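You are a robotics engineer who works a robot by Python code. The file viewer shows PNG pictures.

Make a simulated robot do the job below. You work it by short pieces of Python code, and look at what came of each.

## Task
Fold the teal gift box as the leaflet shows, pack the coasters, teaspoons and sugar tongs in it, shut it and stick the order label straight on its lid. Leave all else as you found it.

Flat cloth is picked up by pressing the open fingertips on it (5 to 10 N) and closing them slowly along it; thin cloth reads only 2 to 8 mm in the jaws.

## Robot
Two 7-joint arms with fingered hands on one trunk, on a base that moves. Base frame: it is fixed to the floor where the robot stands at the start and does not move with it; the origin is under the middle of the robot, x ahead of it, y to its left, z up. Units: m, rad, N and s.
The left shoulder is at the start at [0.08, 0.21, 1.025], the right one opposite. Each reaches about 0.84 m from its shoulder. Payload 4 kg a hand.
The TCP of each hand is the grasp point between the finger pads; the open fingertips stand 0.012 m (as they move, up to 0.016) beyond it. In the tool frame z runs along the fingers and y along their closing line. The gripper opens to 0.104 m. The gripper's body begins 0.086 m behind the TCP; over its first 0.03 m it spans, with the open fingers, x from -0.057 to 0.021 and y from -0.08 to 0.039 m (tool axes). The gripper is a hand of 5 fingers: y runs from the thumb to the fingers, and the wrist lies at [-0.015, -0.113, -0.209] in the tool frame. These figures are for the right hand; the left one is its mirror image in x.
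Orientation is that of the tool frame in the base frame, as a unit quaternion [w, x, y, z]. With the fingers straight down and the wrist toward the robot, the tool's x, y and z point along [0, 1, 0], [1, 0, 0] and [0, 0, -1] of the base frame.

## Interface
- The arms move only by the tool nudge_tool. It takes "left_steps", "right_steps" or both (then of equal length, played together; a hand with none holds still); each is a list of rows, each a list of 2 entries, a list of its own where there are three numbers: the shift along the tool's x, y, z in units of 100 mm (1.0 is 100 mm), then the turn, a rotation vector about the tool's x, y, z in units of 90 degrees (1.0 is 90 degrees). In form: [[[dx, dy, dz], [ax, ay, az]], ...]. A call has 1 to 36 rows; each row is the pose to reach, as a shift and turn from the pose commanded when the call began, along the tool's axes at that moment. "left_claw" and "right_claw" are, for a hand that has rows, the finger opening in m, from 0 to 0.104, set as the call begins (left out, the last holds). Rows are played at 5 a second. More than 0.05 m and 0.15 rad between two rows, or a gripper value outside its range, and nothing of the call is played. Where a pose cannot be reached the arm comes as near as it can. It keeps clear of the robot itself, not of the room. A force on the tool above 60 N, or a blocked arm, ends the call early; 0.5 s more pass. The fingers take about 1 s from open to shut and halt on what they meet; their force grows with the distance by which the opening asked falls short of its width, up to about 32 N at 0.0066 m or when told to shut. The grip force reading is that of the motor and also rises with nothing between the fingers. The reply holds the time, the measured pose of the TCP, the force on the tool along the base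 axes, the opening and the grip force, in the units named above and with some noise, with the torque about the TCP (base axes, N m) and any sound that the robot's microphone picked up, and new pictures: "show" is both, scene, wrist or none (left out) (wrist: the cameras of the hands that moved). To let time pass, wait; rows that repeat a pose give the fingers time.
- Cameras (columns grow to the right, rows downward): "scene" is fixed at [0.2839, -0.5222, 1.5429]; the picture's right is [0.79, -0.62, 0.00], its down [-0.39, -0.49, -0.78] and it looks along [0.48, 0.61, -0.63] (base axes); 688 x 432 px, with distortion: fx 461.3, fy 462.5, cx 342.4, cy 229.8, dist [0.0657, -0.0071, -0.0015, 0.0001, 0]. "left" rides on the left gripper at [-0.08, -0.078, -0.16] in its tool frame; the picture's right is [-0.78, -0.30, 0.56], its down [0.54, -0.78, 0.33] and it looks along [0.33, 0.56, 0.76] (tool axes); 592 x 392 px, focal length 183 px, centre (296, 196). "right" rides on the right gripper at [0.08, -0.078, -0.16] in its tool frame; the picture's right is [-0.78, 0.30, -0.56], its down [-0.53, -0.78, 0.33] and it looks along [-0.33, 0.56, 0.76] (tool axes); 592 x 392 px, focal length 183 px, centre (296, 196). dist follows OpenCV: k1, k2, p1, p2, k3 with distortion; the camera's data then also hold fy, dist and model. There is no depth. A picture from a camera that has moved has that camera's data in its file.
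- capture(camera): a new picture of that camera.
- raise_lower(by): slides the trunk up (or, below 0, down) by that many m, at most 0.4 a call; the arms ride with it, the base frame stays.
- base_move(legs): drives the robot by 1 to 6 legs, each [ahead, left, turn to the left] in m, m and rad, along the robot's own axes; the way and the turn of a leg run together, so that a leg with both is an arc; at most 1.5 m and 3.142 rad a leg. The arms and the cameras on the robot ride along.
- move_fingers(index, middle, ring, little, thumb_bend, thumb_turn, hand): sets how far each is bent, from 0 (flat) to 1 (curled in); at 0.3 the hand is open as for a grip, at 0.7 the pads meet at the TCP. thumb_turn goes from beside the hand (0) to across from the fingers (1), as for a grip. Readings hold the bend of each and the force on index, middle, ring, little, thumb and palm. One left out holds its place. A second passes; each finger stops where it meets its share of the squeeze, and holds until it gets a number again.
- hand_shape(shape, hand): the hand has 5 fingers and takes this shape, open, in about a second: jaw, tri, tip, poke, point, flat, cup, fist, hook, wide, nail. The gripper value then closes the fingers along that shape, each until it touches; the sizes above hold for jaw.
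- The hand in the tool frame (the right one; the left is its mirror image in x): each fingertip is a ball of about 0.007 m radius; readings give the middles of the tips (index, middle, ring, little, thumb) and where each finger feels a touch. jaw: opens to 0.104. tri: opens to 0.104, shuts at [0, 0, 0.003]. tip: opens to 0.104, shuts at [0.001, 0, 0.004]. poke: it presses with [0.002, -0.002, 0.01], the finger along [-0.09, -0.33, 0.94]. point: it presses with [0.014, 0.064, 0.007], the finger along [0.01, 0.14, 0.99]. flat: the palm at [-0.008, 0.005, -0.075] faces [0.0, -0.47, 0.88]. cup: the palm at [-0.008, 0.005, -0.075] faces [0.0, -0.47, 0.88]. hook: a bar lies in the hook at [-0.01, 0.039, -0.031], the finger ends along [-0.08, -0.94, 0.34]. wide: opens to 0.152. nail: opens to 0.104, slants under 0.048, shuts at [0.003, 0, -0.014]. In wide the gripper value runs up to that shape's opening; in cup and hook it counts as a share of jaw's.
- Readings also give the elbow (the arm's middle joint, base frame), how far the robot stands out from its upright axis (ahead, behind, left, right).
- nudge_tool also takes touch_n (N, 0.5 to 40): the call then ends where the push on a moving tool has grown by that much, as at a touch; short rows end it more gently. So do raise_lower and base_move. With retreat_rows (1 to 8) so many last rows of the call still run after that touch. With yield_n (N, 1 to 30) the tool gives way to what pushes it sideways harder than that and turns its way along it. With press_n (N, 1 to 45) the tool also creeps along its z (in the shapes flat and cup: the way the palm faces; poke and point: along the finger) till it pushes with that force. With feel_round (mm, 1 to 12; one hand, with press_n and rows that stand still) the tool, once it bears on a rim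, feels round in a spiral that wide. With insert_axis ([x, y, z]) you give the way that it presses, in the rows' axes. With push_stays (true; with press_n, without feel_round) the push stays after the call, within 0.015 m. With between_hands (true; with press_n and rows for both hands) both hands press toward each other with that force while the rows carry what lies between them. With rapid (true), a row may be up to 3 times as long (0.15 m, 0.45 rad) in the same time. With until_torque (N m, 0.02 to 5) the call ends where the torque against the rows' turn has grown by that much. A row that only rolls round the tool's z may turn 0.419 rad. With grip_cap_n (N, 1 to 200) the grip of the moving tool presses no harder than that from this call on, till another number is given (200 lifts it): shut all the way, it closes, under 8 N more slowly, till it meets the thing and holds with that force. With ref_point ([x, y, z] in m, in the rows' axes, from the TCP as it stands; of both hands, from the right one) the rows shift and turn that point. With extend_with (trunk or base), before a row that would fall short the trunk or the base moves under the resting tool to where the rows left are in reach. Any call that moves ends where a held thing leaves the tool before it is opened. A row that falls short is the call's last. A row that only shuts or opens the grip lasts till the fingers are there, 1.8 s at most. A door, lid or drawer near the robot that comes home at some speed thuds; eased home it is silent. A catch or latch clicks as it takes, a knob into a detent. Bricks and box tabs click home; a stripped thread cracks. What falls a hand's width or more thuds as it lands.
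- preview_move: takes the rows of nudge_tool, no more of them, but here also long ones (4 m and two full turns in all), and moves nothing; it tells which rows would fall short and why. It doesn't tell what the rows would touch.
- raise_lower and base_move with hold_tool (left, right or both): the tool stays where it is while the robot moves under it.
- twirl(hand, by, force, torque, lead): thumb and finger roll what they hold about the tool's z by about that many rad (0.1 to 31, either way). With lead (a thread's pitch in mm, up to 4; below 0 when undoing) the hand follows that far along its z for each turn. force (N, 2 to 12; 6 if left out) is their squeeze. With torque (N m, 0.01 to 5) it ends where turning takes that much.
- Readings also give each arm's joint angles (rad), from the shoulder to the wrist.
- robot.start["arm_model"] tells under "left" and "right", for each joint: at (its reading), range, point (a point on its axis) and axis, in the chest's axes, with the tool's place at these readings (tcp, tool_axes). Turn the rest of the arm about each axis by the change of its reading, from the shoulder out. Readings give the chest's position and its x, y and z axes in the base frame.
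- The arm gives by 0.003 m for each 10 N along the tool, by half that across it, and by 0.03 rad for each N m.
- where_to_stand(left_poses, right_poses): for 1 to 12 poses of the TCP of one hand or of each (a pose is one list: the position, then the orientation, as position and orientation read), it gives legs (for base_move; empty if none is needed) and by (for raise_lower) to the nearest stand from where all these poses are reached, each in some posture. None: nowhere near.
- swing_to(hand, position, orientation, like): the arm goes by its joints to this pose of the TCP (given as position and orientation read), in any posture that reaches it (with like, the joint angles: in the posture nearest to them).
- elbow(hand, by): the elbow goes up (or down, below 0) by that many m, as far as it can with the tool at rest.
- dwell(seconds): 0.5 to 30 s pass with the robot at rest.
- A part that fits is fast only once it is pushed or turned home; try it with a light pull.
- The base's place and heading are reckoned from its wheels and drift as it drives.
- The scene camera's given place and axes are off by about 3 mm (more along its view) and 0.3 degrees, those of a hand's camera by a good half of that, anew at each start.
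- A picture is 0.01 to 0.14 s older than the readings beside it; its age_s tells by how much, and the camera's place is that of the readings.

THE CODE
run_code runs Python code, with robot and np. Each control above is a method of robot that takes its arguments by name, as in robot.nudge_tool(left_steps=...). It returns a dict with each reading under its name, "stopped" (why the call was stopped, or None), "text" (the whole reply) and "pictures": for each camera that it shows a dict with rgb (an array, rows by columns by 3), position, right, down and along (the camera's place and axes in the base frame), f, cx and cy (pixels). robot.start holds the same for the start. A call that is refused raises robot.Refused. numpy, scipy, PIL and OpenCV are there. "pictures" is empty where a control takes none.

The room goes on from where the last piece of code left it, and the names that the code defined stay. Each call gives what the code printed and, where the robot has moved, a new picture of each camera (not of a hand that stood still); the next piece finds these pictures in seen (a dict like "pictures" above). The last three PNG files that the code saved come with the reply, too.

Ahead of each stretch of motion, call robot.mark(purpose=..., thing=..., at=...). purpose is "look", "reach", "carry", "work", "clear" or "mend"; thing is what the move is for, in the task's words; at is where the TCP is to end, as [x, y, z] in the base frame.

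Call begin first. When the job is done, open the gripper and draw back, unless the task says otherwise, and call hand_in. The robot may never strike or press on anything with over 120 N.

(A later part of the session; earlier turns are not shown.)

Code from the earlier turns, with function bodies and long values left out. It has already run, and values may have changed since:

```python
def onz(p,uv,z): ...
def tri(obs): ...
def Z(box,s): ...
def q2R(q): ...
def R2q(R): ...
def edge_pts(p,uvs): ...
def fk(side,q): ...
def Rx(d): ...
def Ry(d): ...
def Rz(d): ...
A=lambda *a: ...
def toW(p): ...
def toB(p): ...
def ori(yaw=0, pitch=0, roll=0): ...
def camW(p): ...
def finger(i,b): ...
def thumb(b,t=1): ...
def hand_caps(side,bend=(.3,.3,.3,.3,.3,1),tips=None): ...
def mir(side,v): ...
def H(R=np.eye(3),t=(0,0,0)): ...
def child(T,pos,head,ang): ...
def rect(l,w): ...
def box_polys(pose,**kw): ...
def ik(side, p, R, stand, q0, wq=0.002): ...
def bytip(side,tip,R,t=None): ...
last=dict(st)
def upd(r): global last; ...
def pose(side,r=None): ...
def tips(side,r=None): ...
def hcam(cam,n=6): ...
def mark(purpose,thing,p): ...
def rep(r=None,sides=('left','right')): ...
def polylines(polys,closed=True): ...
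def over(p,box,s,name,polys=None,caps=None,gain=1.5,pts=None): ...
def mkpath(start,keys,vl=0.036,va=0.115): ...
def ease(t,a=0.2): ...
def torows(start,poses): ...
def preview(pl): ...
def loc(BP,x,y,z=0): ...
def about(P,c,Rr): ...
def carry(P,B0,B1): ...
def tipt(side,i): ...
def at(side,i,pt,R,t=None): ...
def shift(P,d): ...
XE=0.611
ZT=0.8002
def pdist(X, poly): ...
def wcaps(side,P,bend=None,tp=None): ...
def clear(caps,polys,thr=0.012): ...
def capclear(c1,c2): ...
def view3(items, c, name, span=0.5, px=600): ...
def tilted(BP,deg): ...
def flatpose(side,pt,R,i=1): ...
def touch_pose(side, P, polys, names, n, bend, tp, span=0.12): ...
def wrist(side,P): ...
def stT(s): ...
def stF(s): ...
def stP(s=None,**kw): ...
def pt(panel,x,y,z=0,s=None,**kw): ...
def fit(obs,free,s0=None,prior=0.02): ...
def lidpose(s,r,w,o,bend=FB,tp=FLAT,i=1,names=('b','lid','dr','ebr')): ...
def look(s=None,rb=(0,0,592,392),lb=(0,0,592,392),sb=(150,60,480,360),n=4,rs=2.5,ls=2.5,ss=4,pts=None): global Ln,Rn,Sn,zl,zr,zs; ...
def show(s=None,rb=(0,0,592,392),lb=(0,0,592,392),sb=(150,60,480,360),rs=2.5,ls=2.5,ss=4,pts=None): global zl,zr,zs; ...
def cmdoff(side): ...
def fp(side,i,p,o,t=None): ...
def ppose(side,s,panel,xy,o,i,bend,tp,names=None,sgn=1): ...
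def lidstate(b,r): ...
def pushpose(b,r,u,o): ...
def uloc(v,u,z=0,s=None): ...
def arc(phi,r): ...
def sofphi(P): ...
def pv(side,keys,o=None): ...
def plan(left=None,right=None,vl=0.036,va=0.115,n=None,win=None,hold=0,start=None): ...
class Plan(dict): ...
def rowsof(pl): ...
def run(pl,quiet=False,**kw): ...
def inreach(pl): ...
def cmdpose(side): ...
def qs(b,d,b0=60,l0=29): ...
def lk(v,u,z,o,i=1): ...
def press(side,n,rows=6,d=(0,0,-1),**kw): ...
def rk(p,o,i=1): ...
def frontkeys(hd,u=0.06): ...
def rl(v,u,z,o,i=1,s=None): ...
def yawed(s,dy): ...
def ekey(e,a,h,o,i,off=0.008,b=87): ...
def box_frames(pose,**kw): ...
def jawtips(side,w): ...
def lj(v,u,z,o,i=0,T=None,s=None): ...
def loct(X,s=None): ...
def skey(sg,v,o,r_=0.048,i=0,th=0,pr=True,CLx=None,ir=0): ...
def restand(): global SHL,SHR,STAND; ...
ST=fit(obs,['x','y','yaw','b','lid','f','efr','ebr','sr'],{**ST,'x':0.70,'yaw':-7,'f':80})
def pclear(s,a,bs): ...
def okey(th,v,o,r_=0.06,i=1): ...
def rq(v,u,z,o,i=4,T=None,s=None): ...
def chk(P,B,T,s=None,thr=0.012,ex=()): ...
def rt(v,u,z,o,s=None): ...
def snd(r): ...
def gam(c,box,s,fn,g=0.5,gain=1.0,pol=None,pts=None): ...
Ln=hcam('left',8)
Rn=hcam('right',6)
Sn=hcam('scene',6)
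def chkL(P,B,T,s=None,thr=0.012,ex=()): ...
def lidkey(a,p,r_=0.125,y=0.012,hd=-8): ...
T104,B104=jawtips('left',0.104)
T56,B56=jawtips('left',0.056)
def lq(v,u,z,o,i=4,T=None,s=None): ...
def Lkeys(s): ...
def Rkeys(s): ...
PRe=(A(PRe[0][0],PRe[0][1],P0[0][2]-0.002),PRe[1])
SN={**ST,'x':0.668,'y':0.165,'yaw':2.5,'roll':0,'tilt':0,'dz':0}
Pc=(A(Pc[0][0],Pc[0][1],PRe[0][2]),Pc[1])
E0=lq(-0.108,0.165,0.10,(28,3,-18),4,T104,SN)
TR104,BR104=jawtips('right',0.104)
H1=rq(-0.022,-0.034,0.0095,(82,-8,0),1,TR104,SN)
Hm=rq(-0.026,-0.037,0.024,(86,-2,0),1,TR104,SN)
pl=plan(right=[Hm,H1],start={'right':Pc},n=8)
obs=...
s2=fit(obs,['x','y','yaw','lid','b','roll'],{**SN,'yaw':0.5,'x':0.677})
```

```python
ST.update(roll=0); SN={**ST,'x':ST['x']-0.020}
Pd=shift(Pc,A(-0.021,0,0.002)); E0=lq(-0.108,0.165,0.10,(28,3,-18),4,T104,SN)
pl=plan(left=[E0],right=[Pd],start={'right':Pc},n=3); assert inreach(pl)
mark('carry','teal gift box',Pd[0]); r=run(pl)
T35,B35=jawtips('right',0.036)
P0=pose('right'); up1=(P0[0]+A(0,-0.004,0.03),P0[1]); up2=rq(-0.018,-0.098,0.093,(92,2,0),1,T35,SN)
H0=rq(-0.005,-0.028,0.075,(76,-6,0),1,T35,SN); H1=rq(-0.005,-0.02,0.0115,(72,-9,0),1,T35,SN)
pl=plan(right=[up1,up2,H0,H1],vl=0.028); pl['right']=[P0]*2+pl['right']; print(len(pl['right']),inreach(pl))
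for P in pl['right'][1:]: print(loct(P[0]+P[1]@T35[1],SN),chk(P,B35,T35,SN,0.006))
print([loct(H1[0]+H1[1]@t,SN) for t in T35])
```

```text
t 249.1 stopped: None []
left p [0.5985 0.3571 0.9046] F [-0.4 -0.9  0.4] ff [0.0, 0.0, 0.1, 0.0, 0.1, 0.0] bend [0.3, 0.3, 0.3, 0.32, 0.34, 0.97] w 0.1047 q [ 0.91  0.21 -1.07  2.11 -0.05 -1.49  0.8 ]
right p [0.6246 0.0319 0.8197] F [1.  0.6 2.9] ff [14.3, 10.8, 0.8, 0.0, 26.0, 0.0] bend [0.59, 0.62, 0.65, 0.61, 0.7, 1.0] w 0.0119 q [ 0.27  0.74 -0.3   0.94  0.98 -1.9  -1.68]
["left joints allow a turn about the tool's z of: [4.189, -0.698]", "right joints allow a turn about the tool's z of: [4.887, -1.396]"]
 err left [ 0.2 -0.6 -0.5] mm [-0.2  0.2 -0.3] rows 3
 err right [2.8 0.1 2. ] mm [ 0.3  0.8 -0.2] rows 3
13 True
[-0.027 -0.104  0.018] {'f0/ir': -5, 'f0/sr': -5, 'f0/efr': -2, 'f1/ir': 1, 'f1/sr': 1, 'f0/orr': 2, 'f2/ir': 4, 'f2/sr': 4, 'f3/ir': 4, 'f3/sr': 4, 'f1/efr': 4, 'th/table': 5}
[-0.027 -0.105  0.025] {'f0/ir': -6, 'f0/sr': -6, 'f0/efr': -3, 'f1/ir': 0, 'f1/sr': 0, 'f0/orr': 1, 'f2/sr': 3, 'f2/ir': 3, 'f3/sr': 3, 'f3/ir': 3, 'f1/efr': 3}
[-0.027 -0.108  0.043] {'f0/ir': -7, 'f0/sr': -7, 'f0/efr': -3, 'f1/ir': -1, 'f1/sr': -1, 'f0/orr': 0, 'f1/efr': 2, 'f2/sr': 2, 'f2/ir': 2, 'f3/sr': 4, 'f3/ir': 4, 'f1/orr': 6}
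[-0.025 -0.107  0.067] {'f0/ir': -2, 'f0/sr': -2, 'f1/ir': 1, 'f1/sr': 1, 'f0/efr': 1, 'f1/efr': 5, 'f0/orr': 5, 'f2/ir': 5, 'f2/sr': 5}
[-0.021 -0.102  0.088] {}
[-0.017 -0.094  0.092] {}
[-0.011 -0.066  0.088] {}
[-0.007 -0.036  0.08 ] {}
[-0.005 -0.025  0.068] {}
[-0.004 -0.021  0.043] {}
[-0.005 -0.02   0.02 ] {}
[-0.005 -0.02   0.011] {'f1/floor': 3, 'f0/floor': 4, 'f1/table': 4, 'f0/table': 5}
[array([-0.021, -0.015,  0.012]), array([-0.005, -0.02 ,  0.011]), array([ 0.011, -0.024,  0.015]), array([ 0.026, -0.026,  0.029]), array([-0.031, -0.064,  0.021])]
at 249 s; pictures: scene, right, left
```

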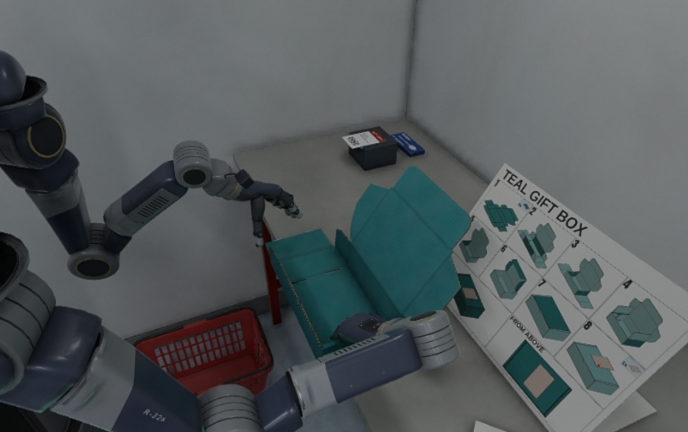

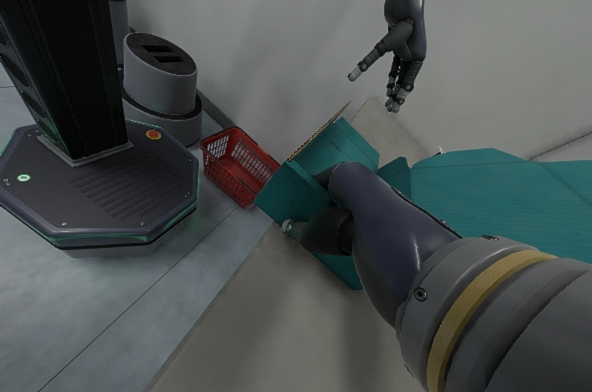

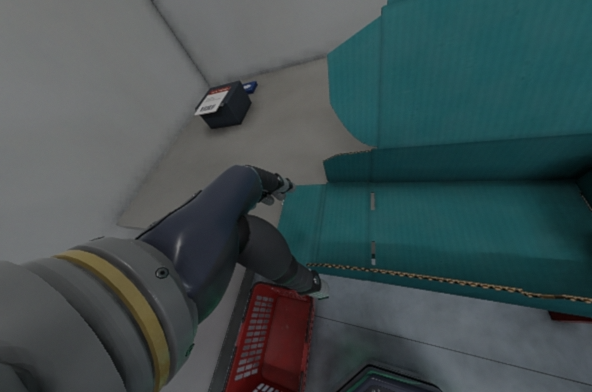

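```python
T50,B50=jawtips('right',0.05)
P0=pose('right'); up1=(P0[0]+A(0,0.006,0.03),P0[1]); up2=rq(-0.018,-0.088,0.095,(92,2,0),1,T50,SN)
H0=rq(-0.005,-0.022,0.078,(76,-6,0),1,T50,SN); H1=rq(-0.005,-0.015,0.0105,(72,-9,0),1,T50,SN)
pl=plan(right=[up1,up2,H0,H1],vl=0.028); pl['right']=[P0,shift(P0,A(0,0.003,0.002))]+pl['right']; pl.start={'right':Pd}; assert inreach(pl)
for P in pl['right'][1:]:
    c=chk(P,B50,T50,SN,0.003)
    if c: print(loct(P[0]+P[1]@T50[1],SN),c)
mark('reach','floor of the teal gift box',H1[0]); r=run(pl,right_claw=0.05)
if r['stopped'] is None:
    mark('work','floor of the teal gift box',H1[0]); r=press('right',24,rows=5); print([loct(t,SN) for t in tips('right')])
look(SN,rb=(150,0,592,330),lb=(150,0,592,392),sb=(250,150,500,400),rs=3,ls=3,ss=4.5)
```

```text
[-0.029 -0.094  0.022] {'f0/ir': 0, 'f0/sr': 0}
[-0.029 -0.096  0.026] {'f0/ir': -1, 'f0/sr': -1, 'f0/efr': 3}
[-0.005 -0.015  0.01 ] {'f1/floor': 2, 'f0/floor': 3}
t 252.6 stopped: None []
right p [0.6305 0.1223 0.8204] F [0.6 0.2 3.4] ff [3.3, 0.1, 0.1, 0.0, 0.0, 0.0] bend [0.51, 0.51, 0.51, 0.51, 0.52, 1.0] w 0.0506 q [ 0.08  0.58 -0.4   1.34  0.62 -1.58 -0.87]
["right joints allow a turn about the tool's z of: [3.491, -1.571]"]
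 err right [0.4 0.1 0.7] mm [0.5 0.6 0.3] rows 13
t 254.1 stopped: None []
right p [0.6321 0.1234 0.8187] F [-2.3 -0.2 26.4] ff [22.3, 3.5, 0.0, 0.0, 0.0, 0.0] bend [0.53, 0.52, 0.51, 0.51, 0.53, 1.0] w 0.0477 q [ 0.08  0.57 -0.39  1.34  0.64 -1.55 -0.89]
["right joints allow a turn about the tool's z of: [3.491, -1.571]"]
 err right [ 1.6  1.  -1.7] mm [ 1.6 -0.5 -0.5] rows 5
[array([-0.02 , -0.01 ,  0.011]), array([-0.003, -0.015,  0.011]), array([ 0.013, -0.018,  0.014]), array([ 0.028, -0.02 ,  0.026]), array([-0.033, -0.071,  0.019])]
at 254 s; pictures: scene, right, r.png, l.png, s.png
```

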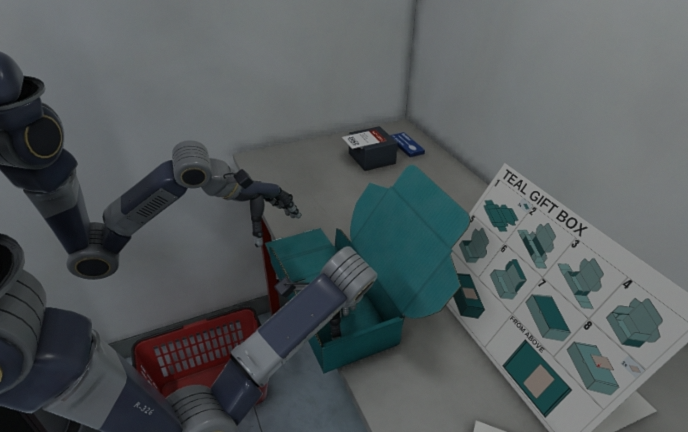

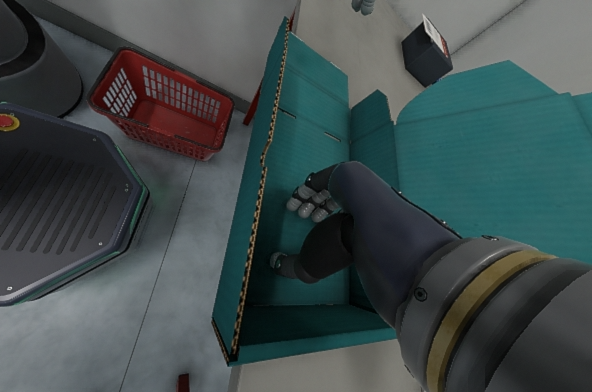

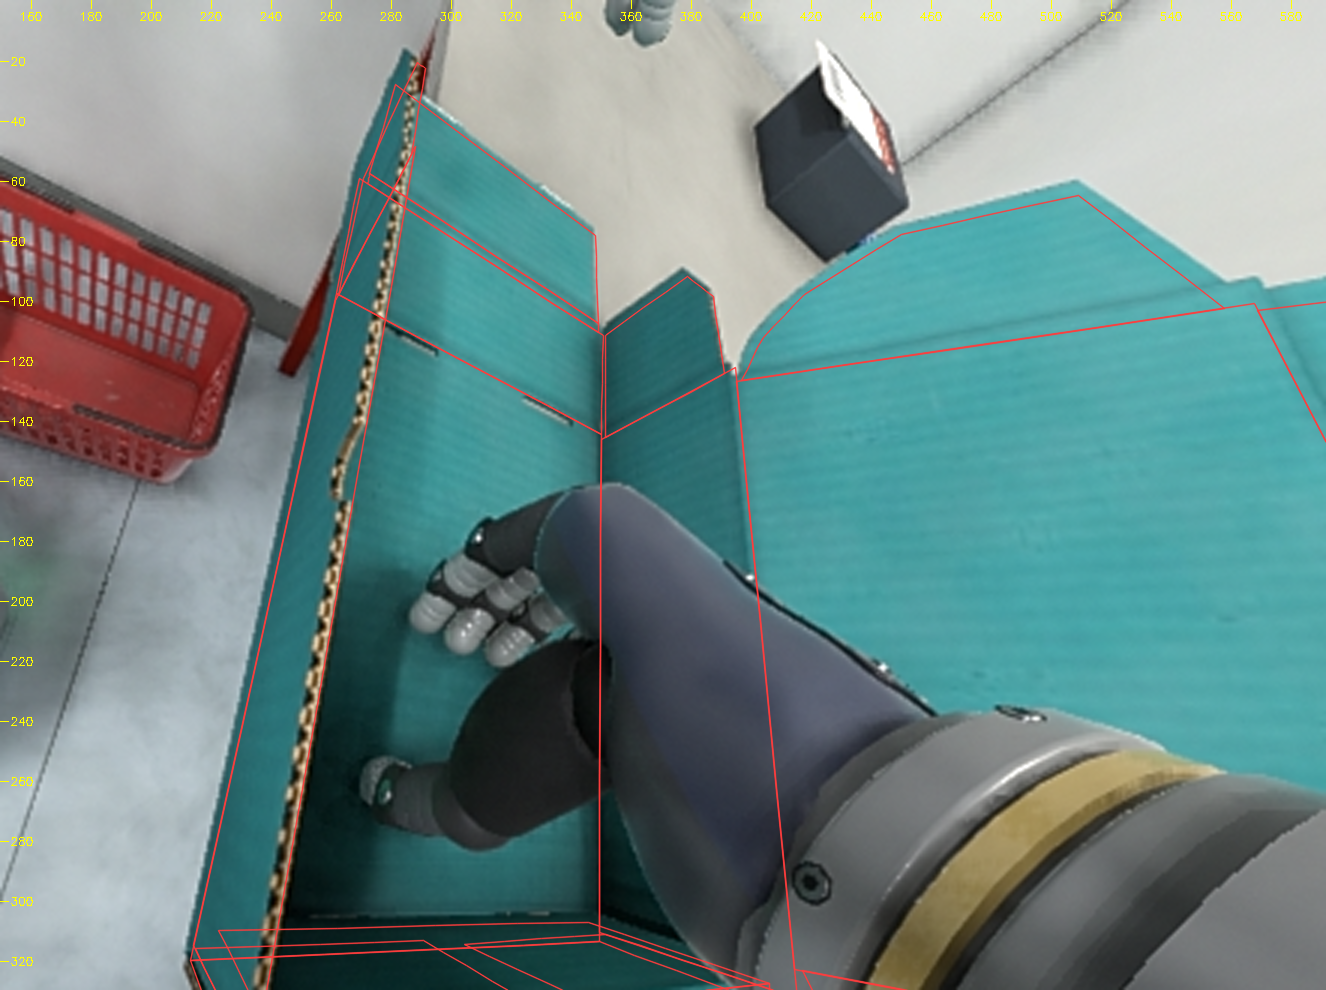

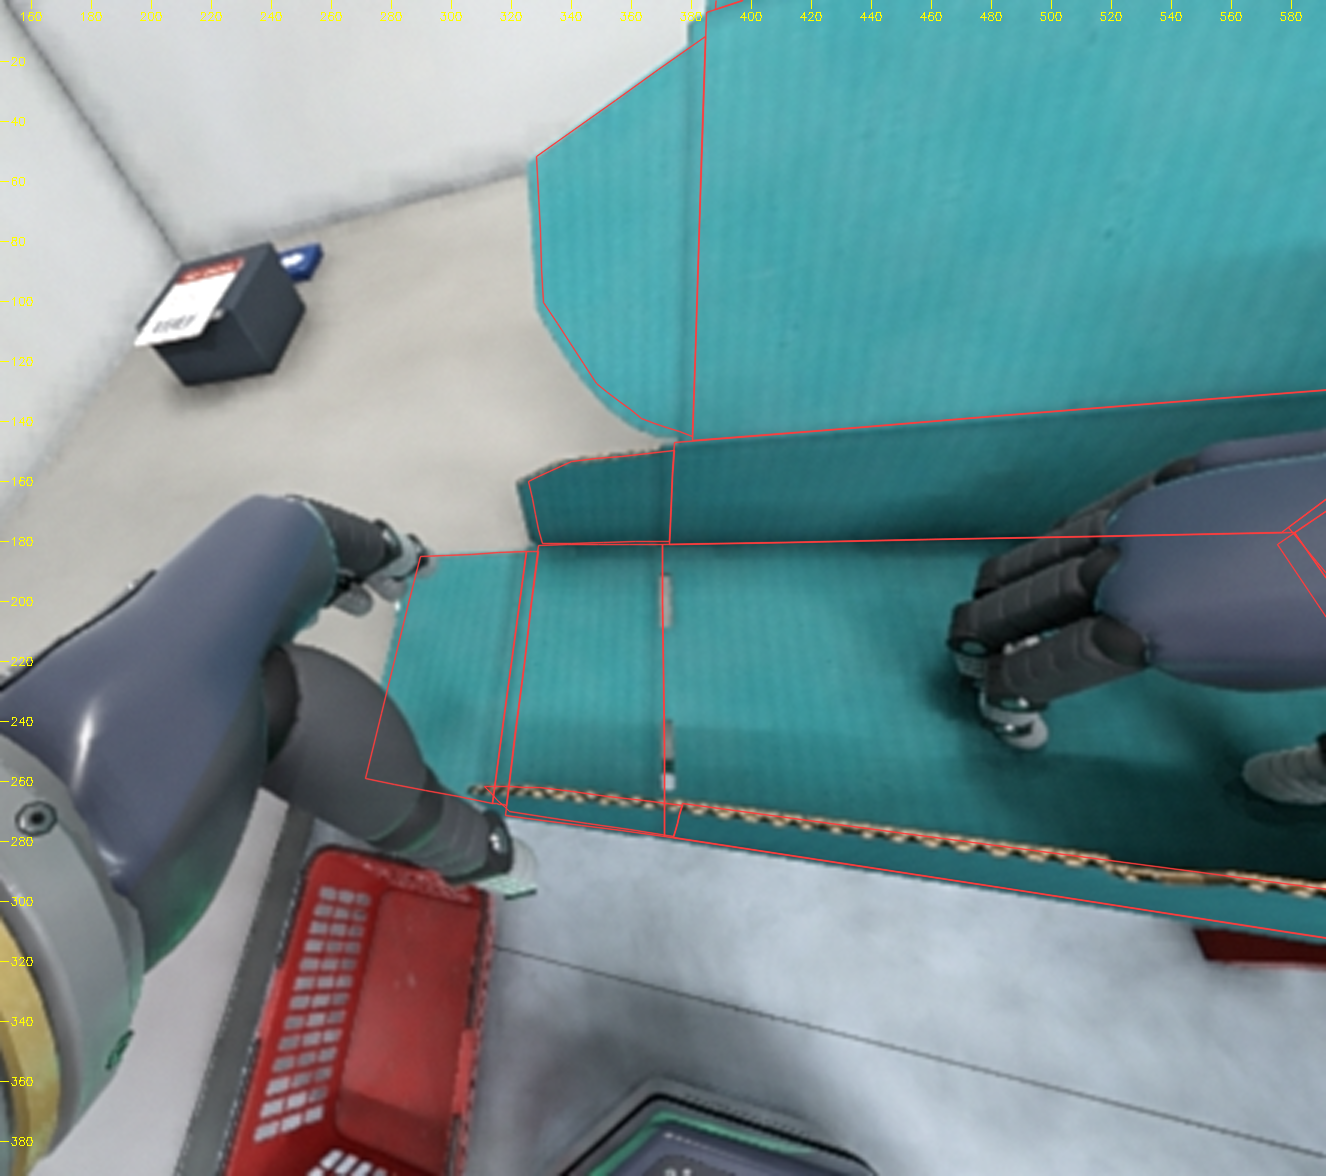

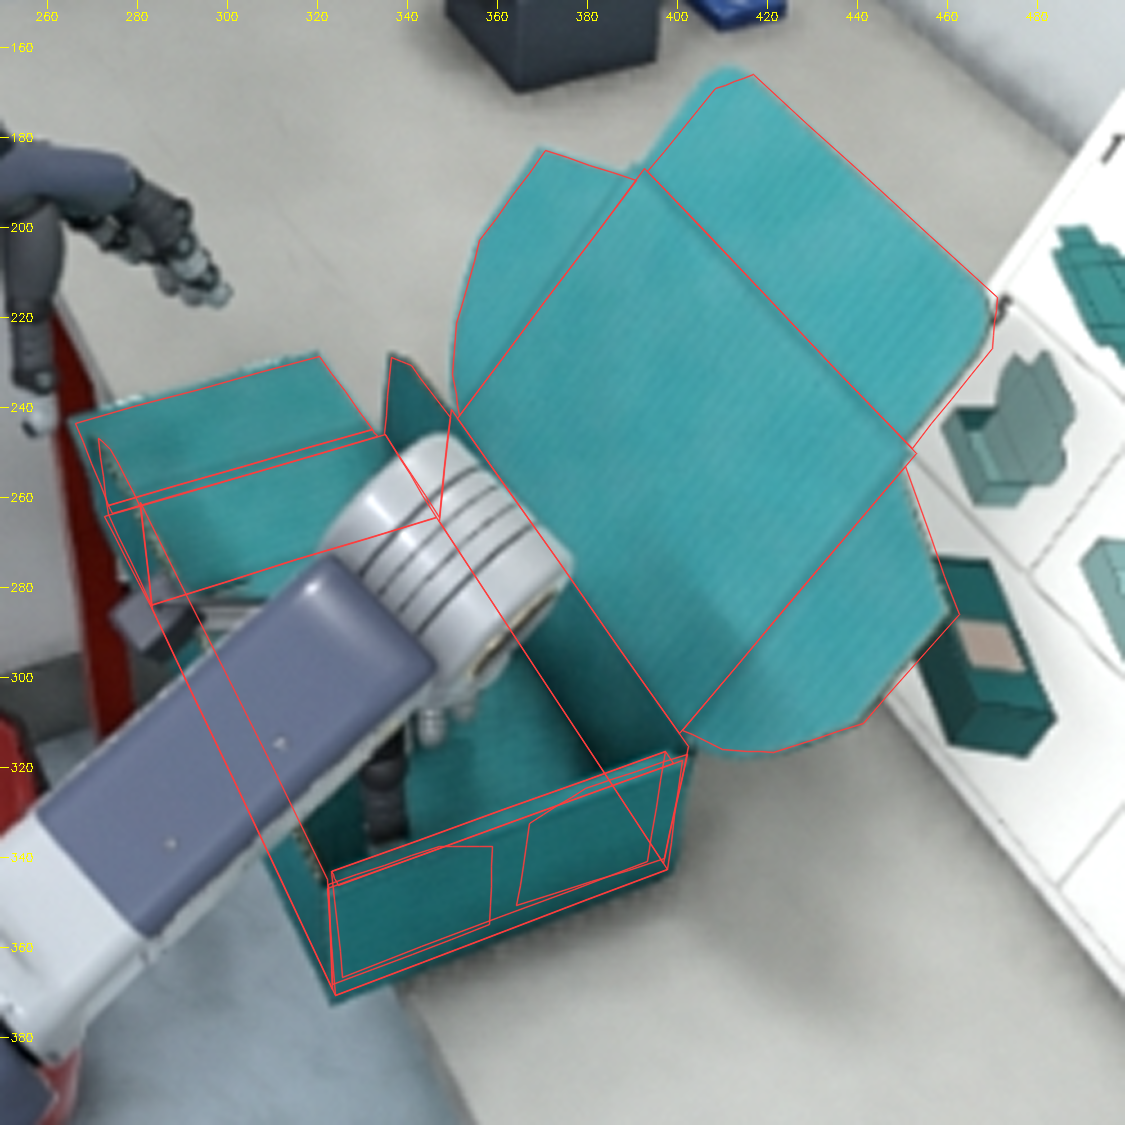

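```python
ST.update(SN); ST.update(x=0.6535,y=0.165)
mark('reach','left ears of the teal gift box',pose('left')[0])
r=upd(robot.hand_shape(shape='wide',hand='left')); rep(r,['left','right']); TW=np.array(last['left_fingertips']); BW=list(last['left_bend']); print(TW)
CR=wcaps('right',pose('right'))
KE=[lq(-0.112,0.160,0.056,(22,3,-20),4,TW),lq(-0.066,0.158,0.048,(19,1,-22),4,TW),lq(-0.058,0.160,0.046,(10,1,-24),4,TW),lq(-0.060,0.160,0.046,(2,1,-24),4,TW)]
for P,e in zip(KE,[0,30,40,40]): print([loct(P[0]+P[1]@t) for t in TW[[0,1,2,4]]],chkL(P,BW,TW,{**ST,'efl':e},0.012),capclear(wcaps('left',P,BW,TW),CR))
KE2=[rt(0.006,0.145,0.05,(0,0,-20)),rt(0.001,0.115,0.05,(-2,0,-17)),rt(0.001,0.084,0.05,(-3,0,-15))]
for P,e in zip(KE2,[70,100,138]): print([loct(P[0]+P[1]@t) for t in T56[[0,1,2,4]]],chkL(P,B56,T56,{**ST,'efl':e,'ebl':e},0.012),capclear(wcaps('left',P,B56,T56),CR))
```

```text
t 255.0 stopped: None []
left p [0.5967 0.3574 0.9062] F [-1.1  0.4 -0.3] ff [0.1, 0.0, 0.0, 0.0, 0.0, 0.0] bend [0.15, 0.16, 0.13, 0.02, 0.0, 1.0] w 0.1506 q [ 0.91  0.22 -1.06  2.1  -0.04 -1.5   0.81]
right p [0.6326 0.123  0.8178] F [-3.1 -2.1 25.9] ff [20.8, 4.7, 0.0, 0.0, 0.0, 0.0] bend [0.52, 0.51, 0.51, 0.51, 0.53, 1.0] w 0.049 q [ 0.08  0.56 -0.39  1.34  0.64 -1.55 -0.89]
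[[-0.006   0.0821 -0.0151]
 [ 0.0112  0.0829 -0.0135]
 [ 0.0275  0.0827 -0.0166]
 [ 0.0447  0.0764 -0.0345]
 [ 0.     -0.0829 -0.0147]]
[array([0.042, 0.219, 0.067]), array([0.037, 0.234, 0.059]), array([0.03 , 0.249, 0.057]), array([-0.112,  0.16 ,  0.056])] {} (np.float64(0.17), 'cam/cam')
[array([0.091, 0.208, 0.053]), array([0.087, 0.222, 0.045]), array([0.082, 0.238, 0.042]), array([-0.066,  0.158,  0.048])] {'th/efl': -2, 'f0/ebl': 10} (np.float64(0.154), 'th/palm')
[array([0.105, 0.185, 0.051]), array([0.103, 0.2  , 0.043]), array([0.1  , 0.215, 0.039]), array([-0.058,  0.16 ,  0.046])] {'th/efl': 1, 'f0/ebl': 2, 'f1/ebl': 7} (np.float64(0.154), 'th/palm')
[array([0.105, 0.162, 0.051]), array([0.105, 0.177, 0.043]), array([0.104, 0.193, 0.039]), array([-0.06 ,  0.16 ,  0.046])] {'f0/ebl': -5, 'f1/ebl': -3, 'th/efl': 0, 'f2/ebl': 3} (np.float64(0.154), 'th/palm')
[array([0.041, 0.138, 0.049]), array([0.041, 0.154, 0.042]), array([0.042, 0.171, 0.041]), array([-0.03 ,  0.144,  0.048])] {'f0/ebl': -2, 'th/efl': 0} (np.float64(0.134), 'th/palm')
[array([0.036, 0.107, 0.048]), array([0.036, 0.123, 0.043]), array([0.038, 0.14 , 0.042]), array([-0.035,  0.116,  0.048])] {'f0/ebl': -8, 'th/efl': -3, 'f1/ebl': 5} (np.float64(0.105), 'f0/palm')
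[array([0.036, 0.075, 0.048]), array([0.036, 0.092, 0.043]), array([0.038, 0.109, 0.043]), array([-0.035,  0.085,  0.048])] {'f0/ebl': -1, 'th/efl': 2, 'f1/ebl': 8} (np.float64(0.075), 'f0/palm')
at 255 s; pictures: scene, left
```

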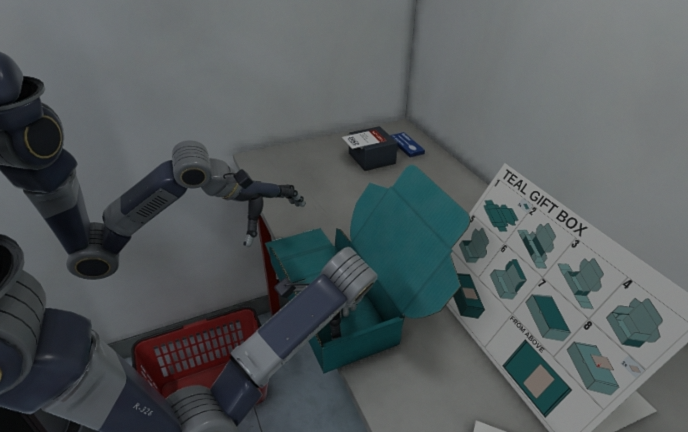

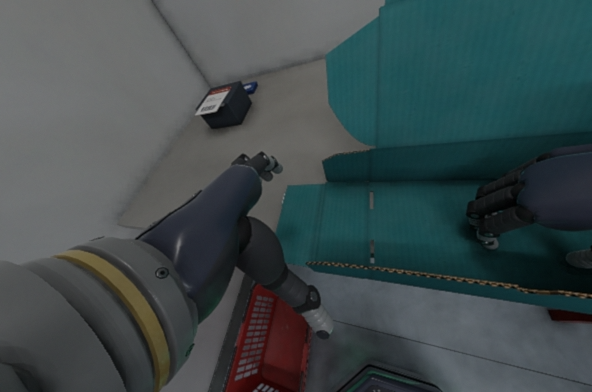

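```python
KE=[lq(-0.114,0.160,0.058,(22,3,-20),4,TW),lq(-0.064,0.158,0.048,(19,2,-22),4,TW),lq(-0.051,0.158,0.046,(11,2.5,-24),4,TW),lq(-0.052,0.162,0.046,(3,2.5,-24),4,TW)]
for P in KE[1:]: print([loct(P[0]+P[1]@t) for t in TW[[0,4]]],chkL(P,BW,TW,{**ST,'efl':50},0.012))
mark('work','left ears of the teal gift box',KE[-1][0])
pl=plan(left=KE,vl=0.02,va=0.09); assert inreach(pl); r=run(pl); rep(r,['right'])
look({**ST,'efl':45},rb=(200,0,520,250),lb=(200,60,520,330),sb=(250,170,420,320),rs=4,ls=4,ss=6)
```

```text
[array([0.093, 0.209, 0.056]), array([-0.064,  0.158,  0.048])] {'f0/ebl': 12}
[array([0.111, 0.187, 0.055]), array([-0.051,  0.158,  0.046])] {'th/efl': 5, 'f0/ebl': 9, 'f1/ebl': 12}
[array([0.113, 0.168, 0.055]), array([-0.052,  0.162,  0.046])] {'f0/ebl': 4, 'f1/ebl': 6, 'th/efl': 7}
t 258.7 stopped: None []
left p [0.6862 0.3273 0.8343] F [-0.6  0.6  0.2] ff [0.0, 0.0, 0.0, 0.1, 0.9, 0.0] bend [0.15, 0.16, 0.13, 0.02, 0.0, 1.0] w 0.1515 q [ 0.86  0.48 -1.06  1.58  0.55 -1.03  0.44]
["left joints allow a turn about the tool's z of: [2.618, -2.967]"]
 err left [ 1.7  0.3 -1.8] mm [0.2 0.1 0.3] rows 12
t 258.7 stopped: None []
right p [0.6325 0.1235 0.8181] F [-3.5 -2.4 24.4] ff [12.1, 11.5, 0.1, 0.0, 0.0, 0.0] bend [0.51, 0.51, 0.51, 0.51, 0.53, 1.0] w 0.0496 q [ 0.08  0.56 -0.39  1.34  0.64 -1.55 -0.89]
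["left joints allow a turn about the tool's z of: [2.618, -2.967]"]
at 259 s; pictures: scene, left, r.png, l.png, s.png
```

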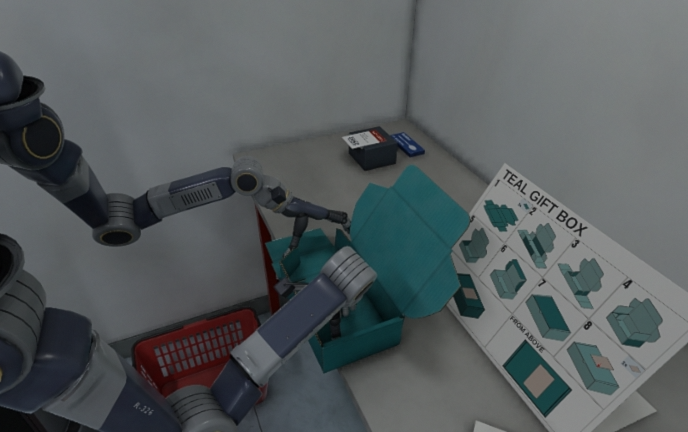

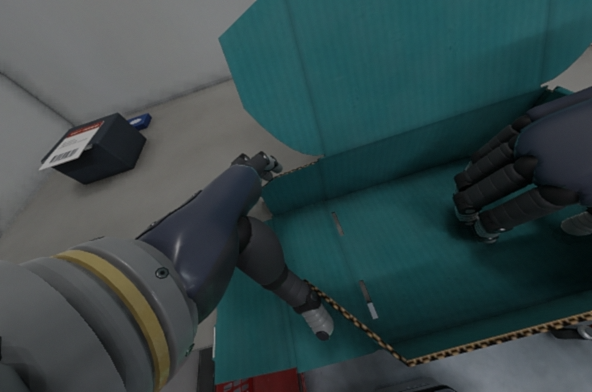

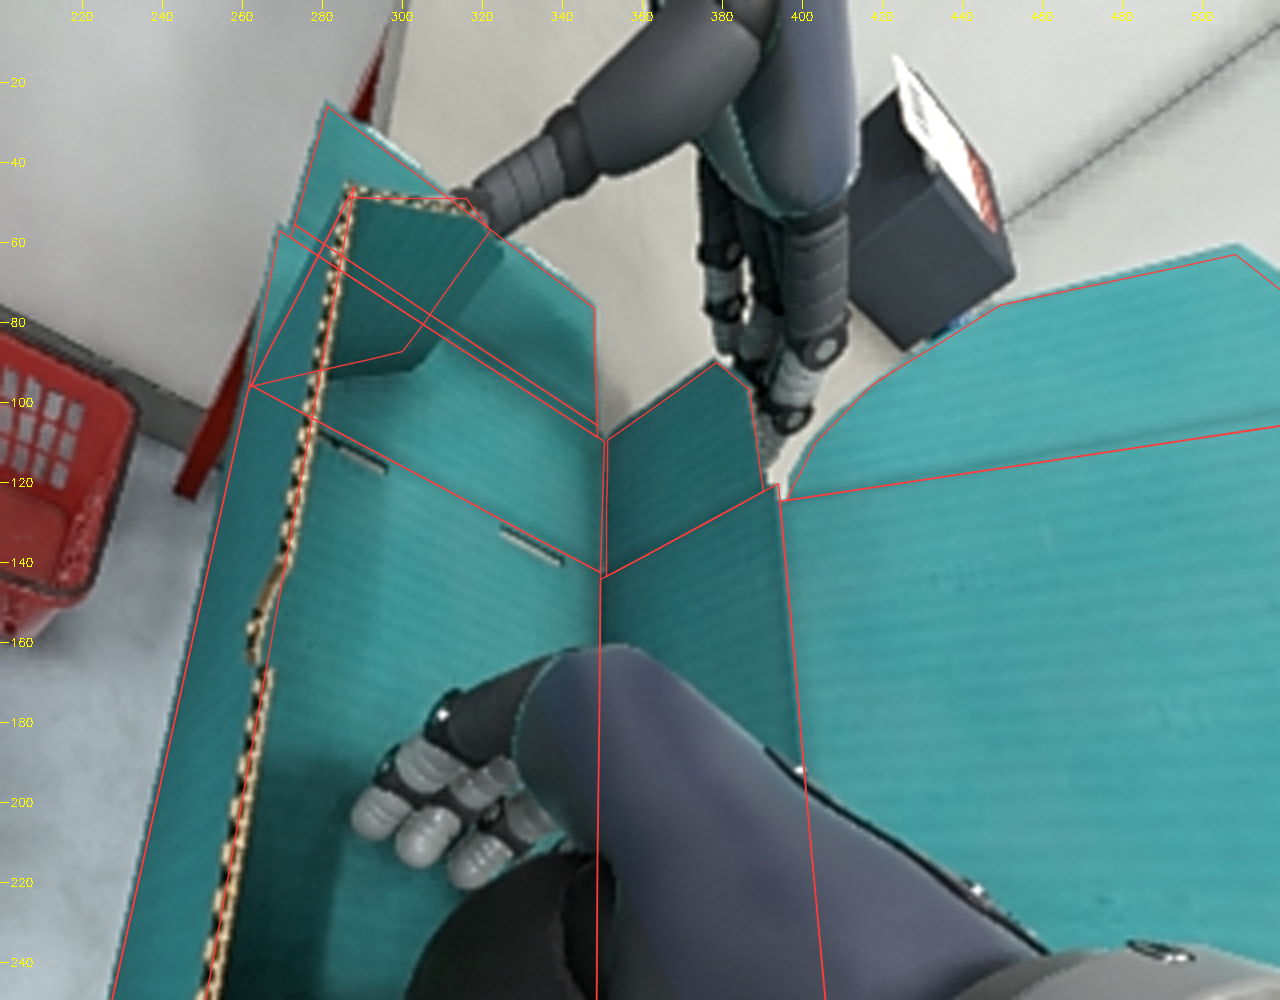

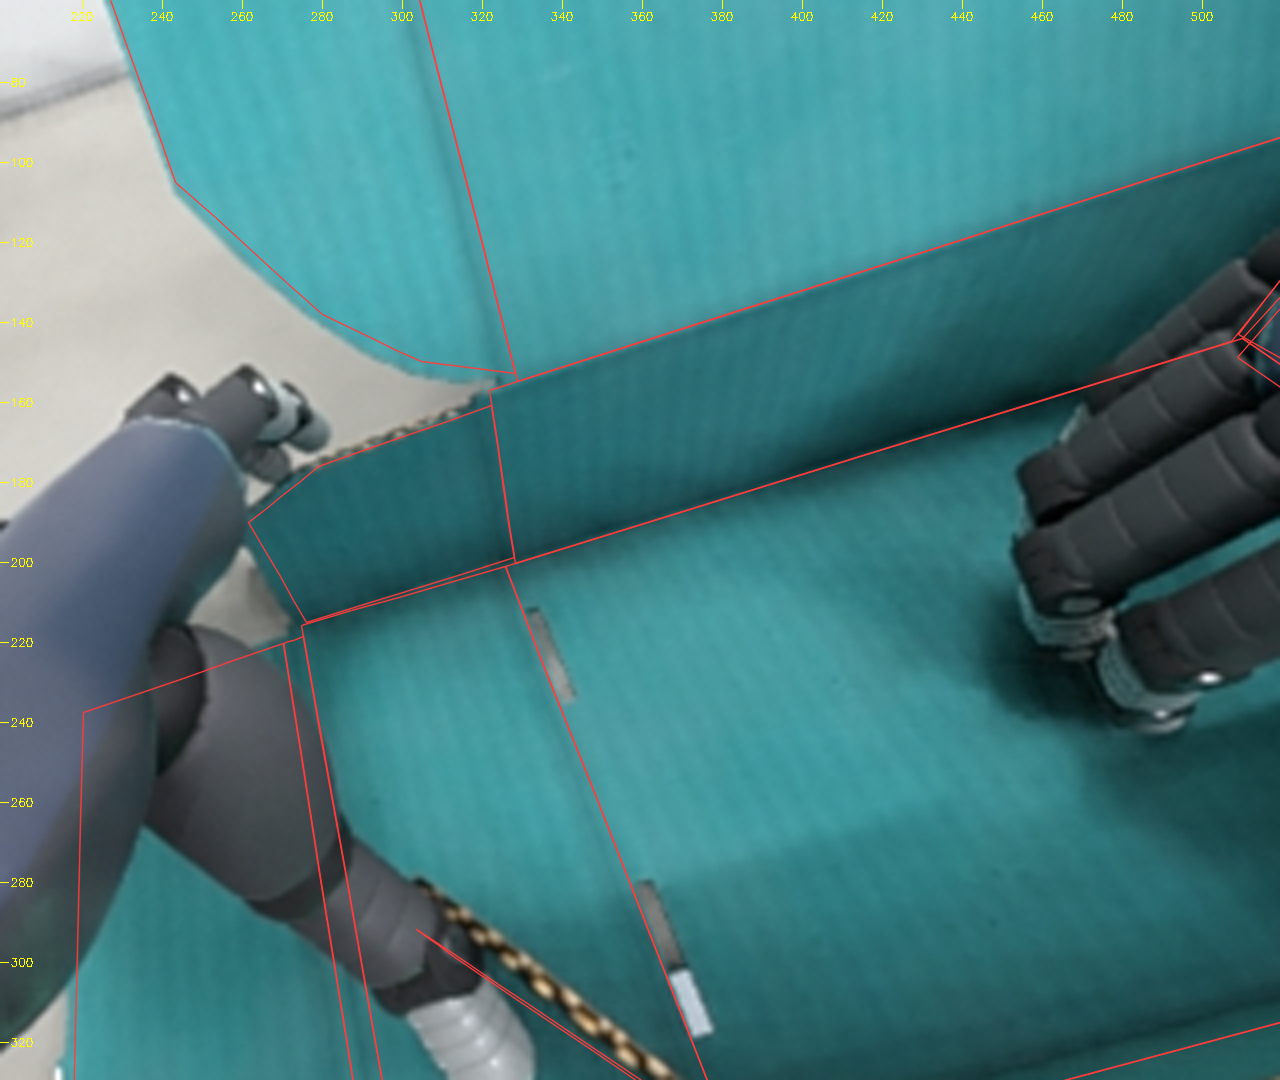

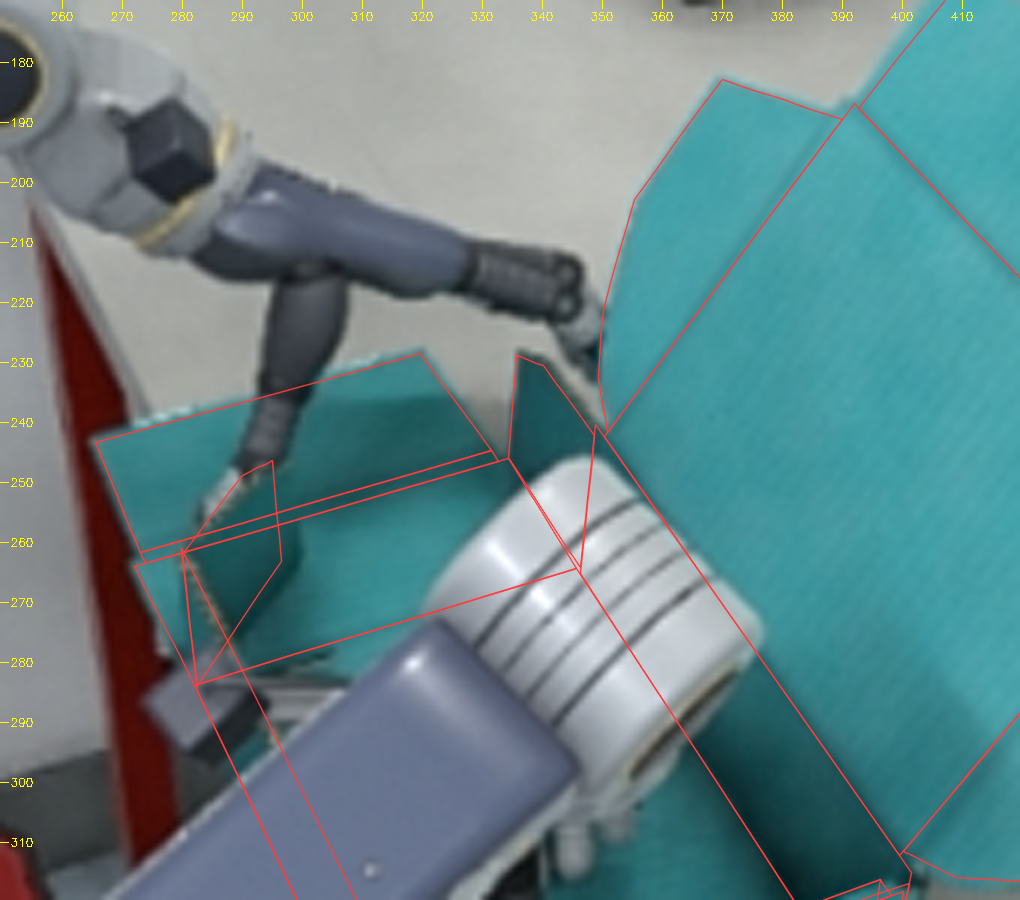

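```python
KE2=[rt(0.008,0.155,0.046,(1,1,-23)),rt(0.002,0.135,0.05,(-1,0,-20)),rt(0.001,0.108,0.05,(-3,0,-17)),rt(0.001,0.083,0.05,(-4,0,-15))]
pl=plan(left=KE2[1:],n=7,start={'left':KE2[0]}); pl['left']=[rt(0.019,0.161,0.039,(2,2,-24)),KE2[0]]+pl['left']; pl.start={'left':pose('left')}; assert inreach(pl)
mark('work','left ears of the teal gift box',KE2[-1][0])
r=run(pl,left_claw=0.056,grip_cap_n=200); rep(r,['right']); print([loct(t) for t in tips('left')])
look({**ST,'efl':138,'ebl':138},rb=(200,0,520,250),lb=(200,60,520,330),sb=(250,170,420,320),rs=4,ls=4,ss=6)
```

```text
t 261.3 stopped: stopped in row 9 (left hand): the held thing left the tool; the commanded pose is now the measured one []
left p [0.6527 0.2475 0.8511] F [-0.7  0.6 -0.2] ff [0.7, 0.1, 0.0, 0.1, 0.1, 0.0] bend [0.46, 0.48, 0.49, 0.48, 0.5, 1.0] w 0.0555 q [ 0.65  0.55 -1.13  1.68  0.39 -1.21  0.61]
["left joints allow a turn about the tool's z of: [3.142, -2.618]", 'stopped in row 9 (left hand): the held thing left the tool; the commanded pose is now the measured one']
 err left [-1.5 -0.5  0.9] mm [-0.2 -0.4 -0.4] rows 9
t 261.3 stopped: stopped in row 9 (left hand): the held thing left the tool; the commanded pose is now the measured one []
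right p [0.6324 0.122  0.8179] F [-3.6 -2.3 24.4] ff [15.7, 8.1, 0.0, 0.0, 0.1, 0.0] bend [0.5, 0.51, 0.51, 0.51, 0.53, 1.0] w 0.0498 q [ 0.08  0.56 -0.39  1.34  0.64 -1.55 -0.89]
["left joints allow a turn about the tool's z of: [3.142, -2.618]", 'stopped in row 9 (left hand): the held thing left the tool; the commanded pose is now the measured one']
[array([0.037, 0.074, 0.048]), array([0.035, 0.089, 0.045]), array([0.037, 0.107, 0.043]), array([0.041, 0.124, 0.052]), array([-0.036,  0.084,  0.048])]
at 262 s; pictures: scene, left, r.png, l.png, s.png
```

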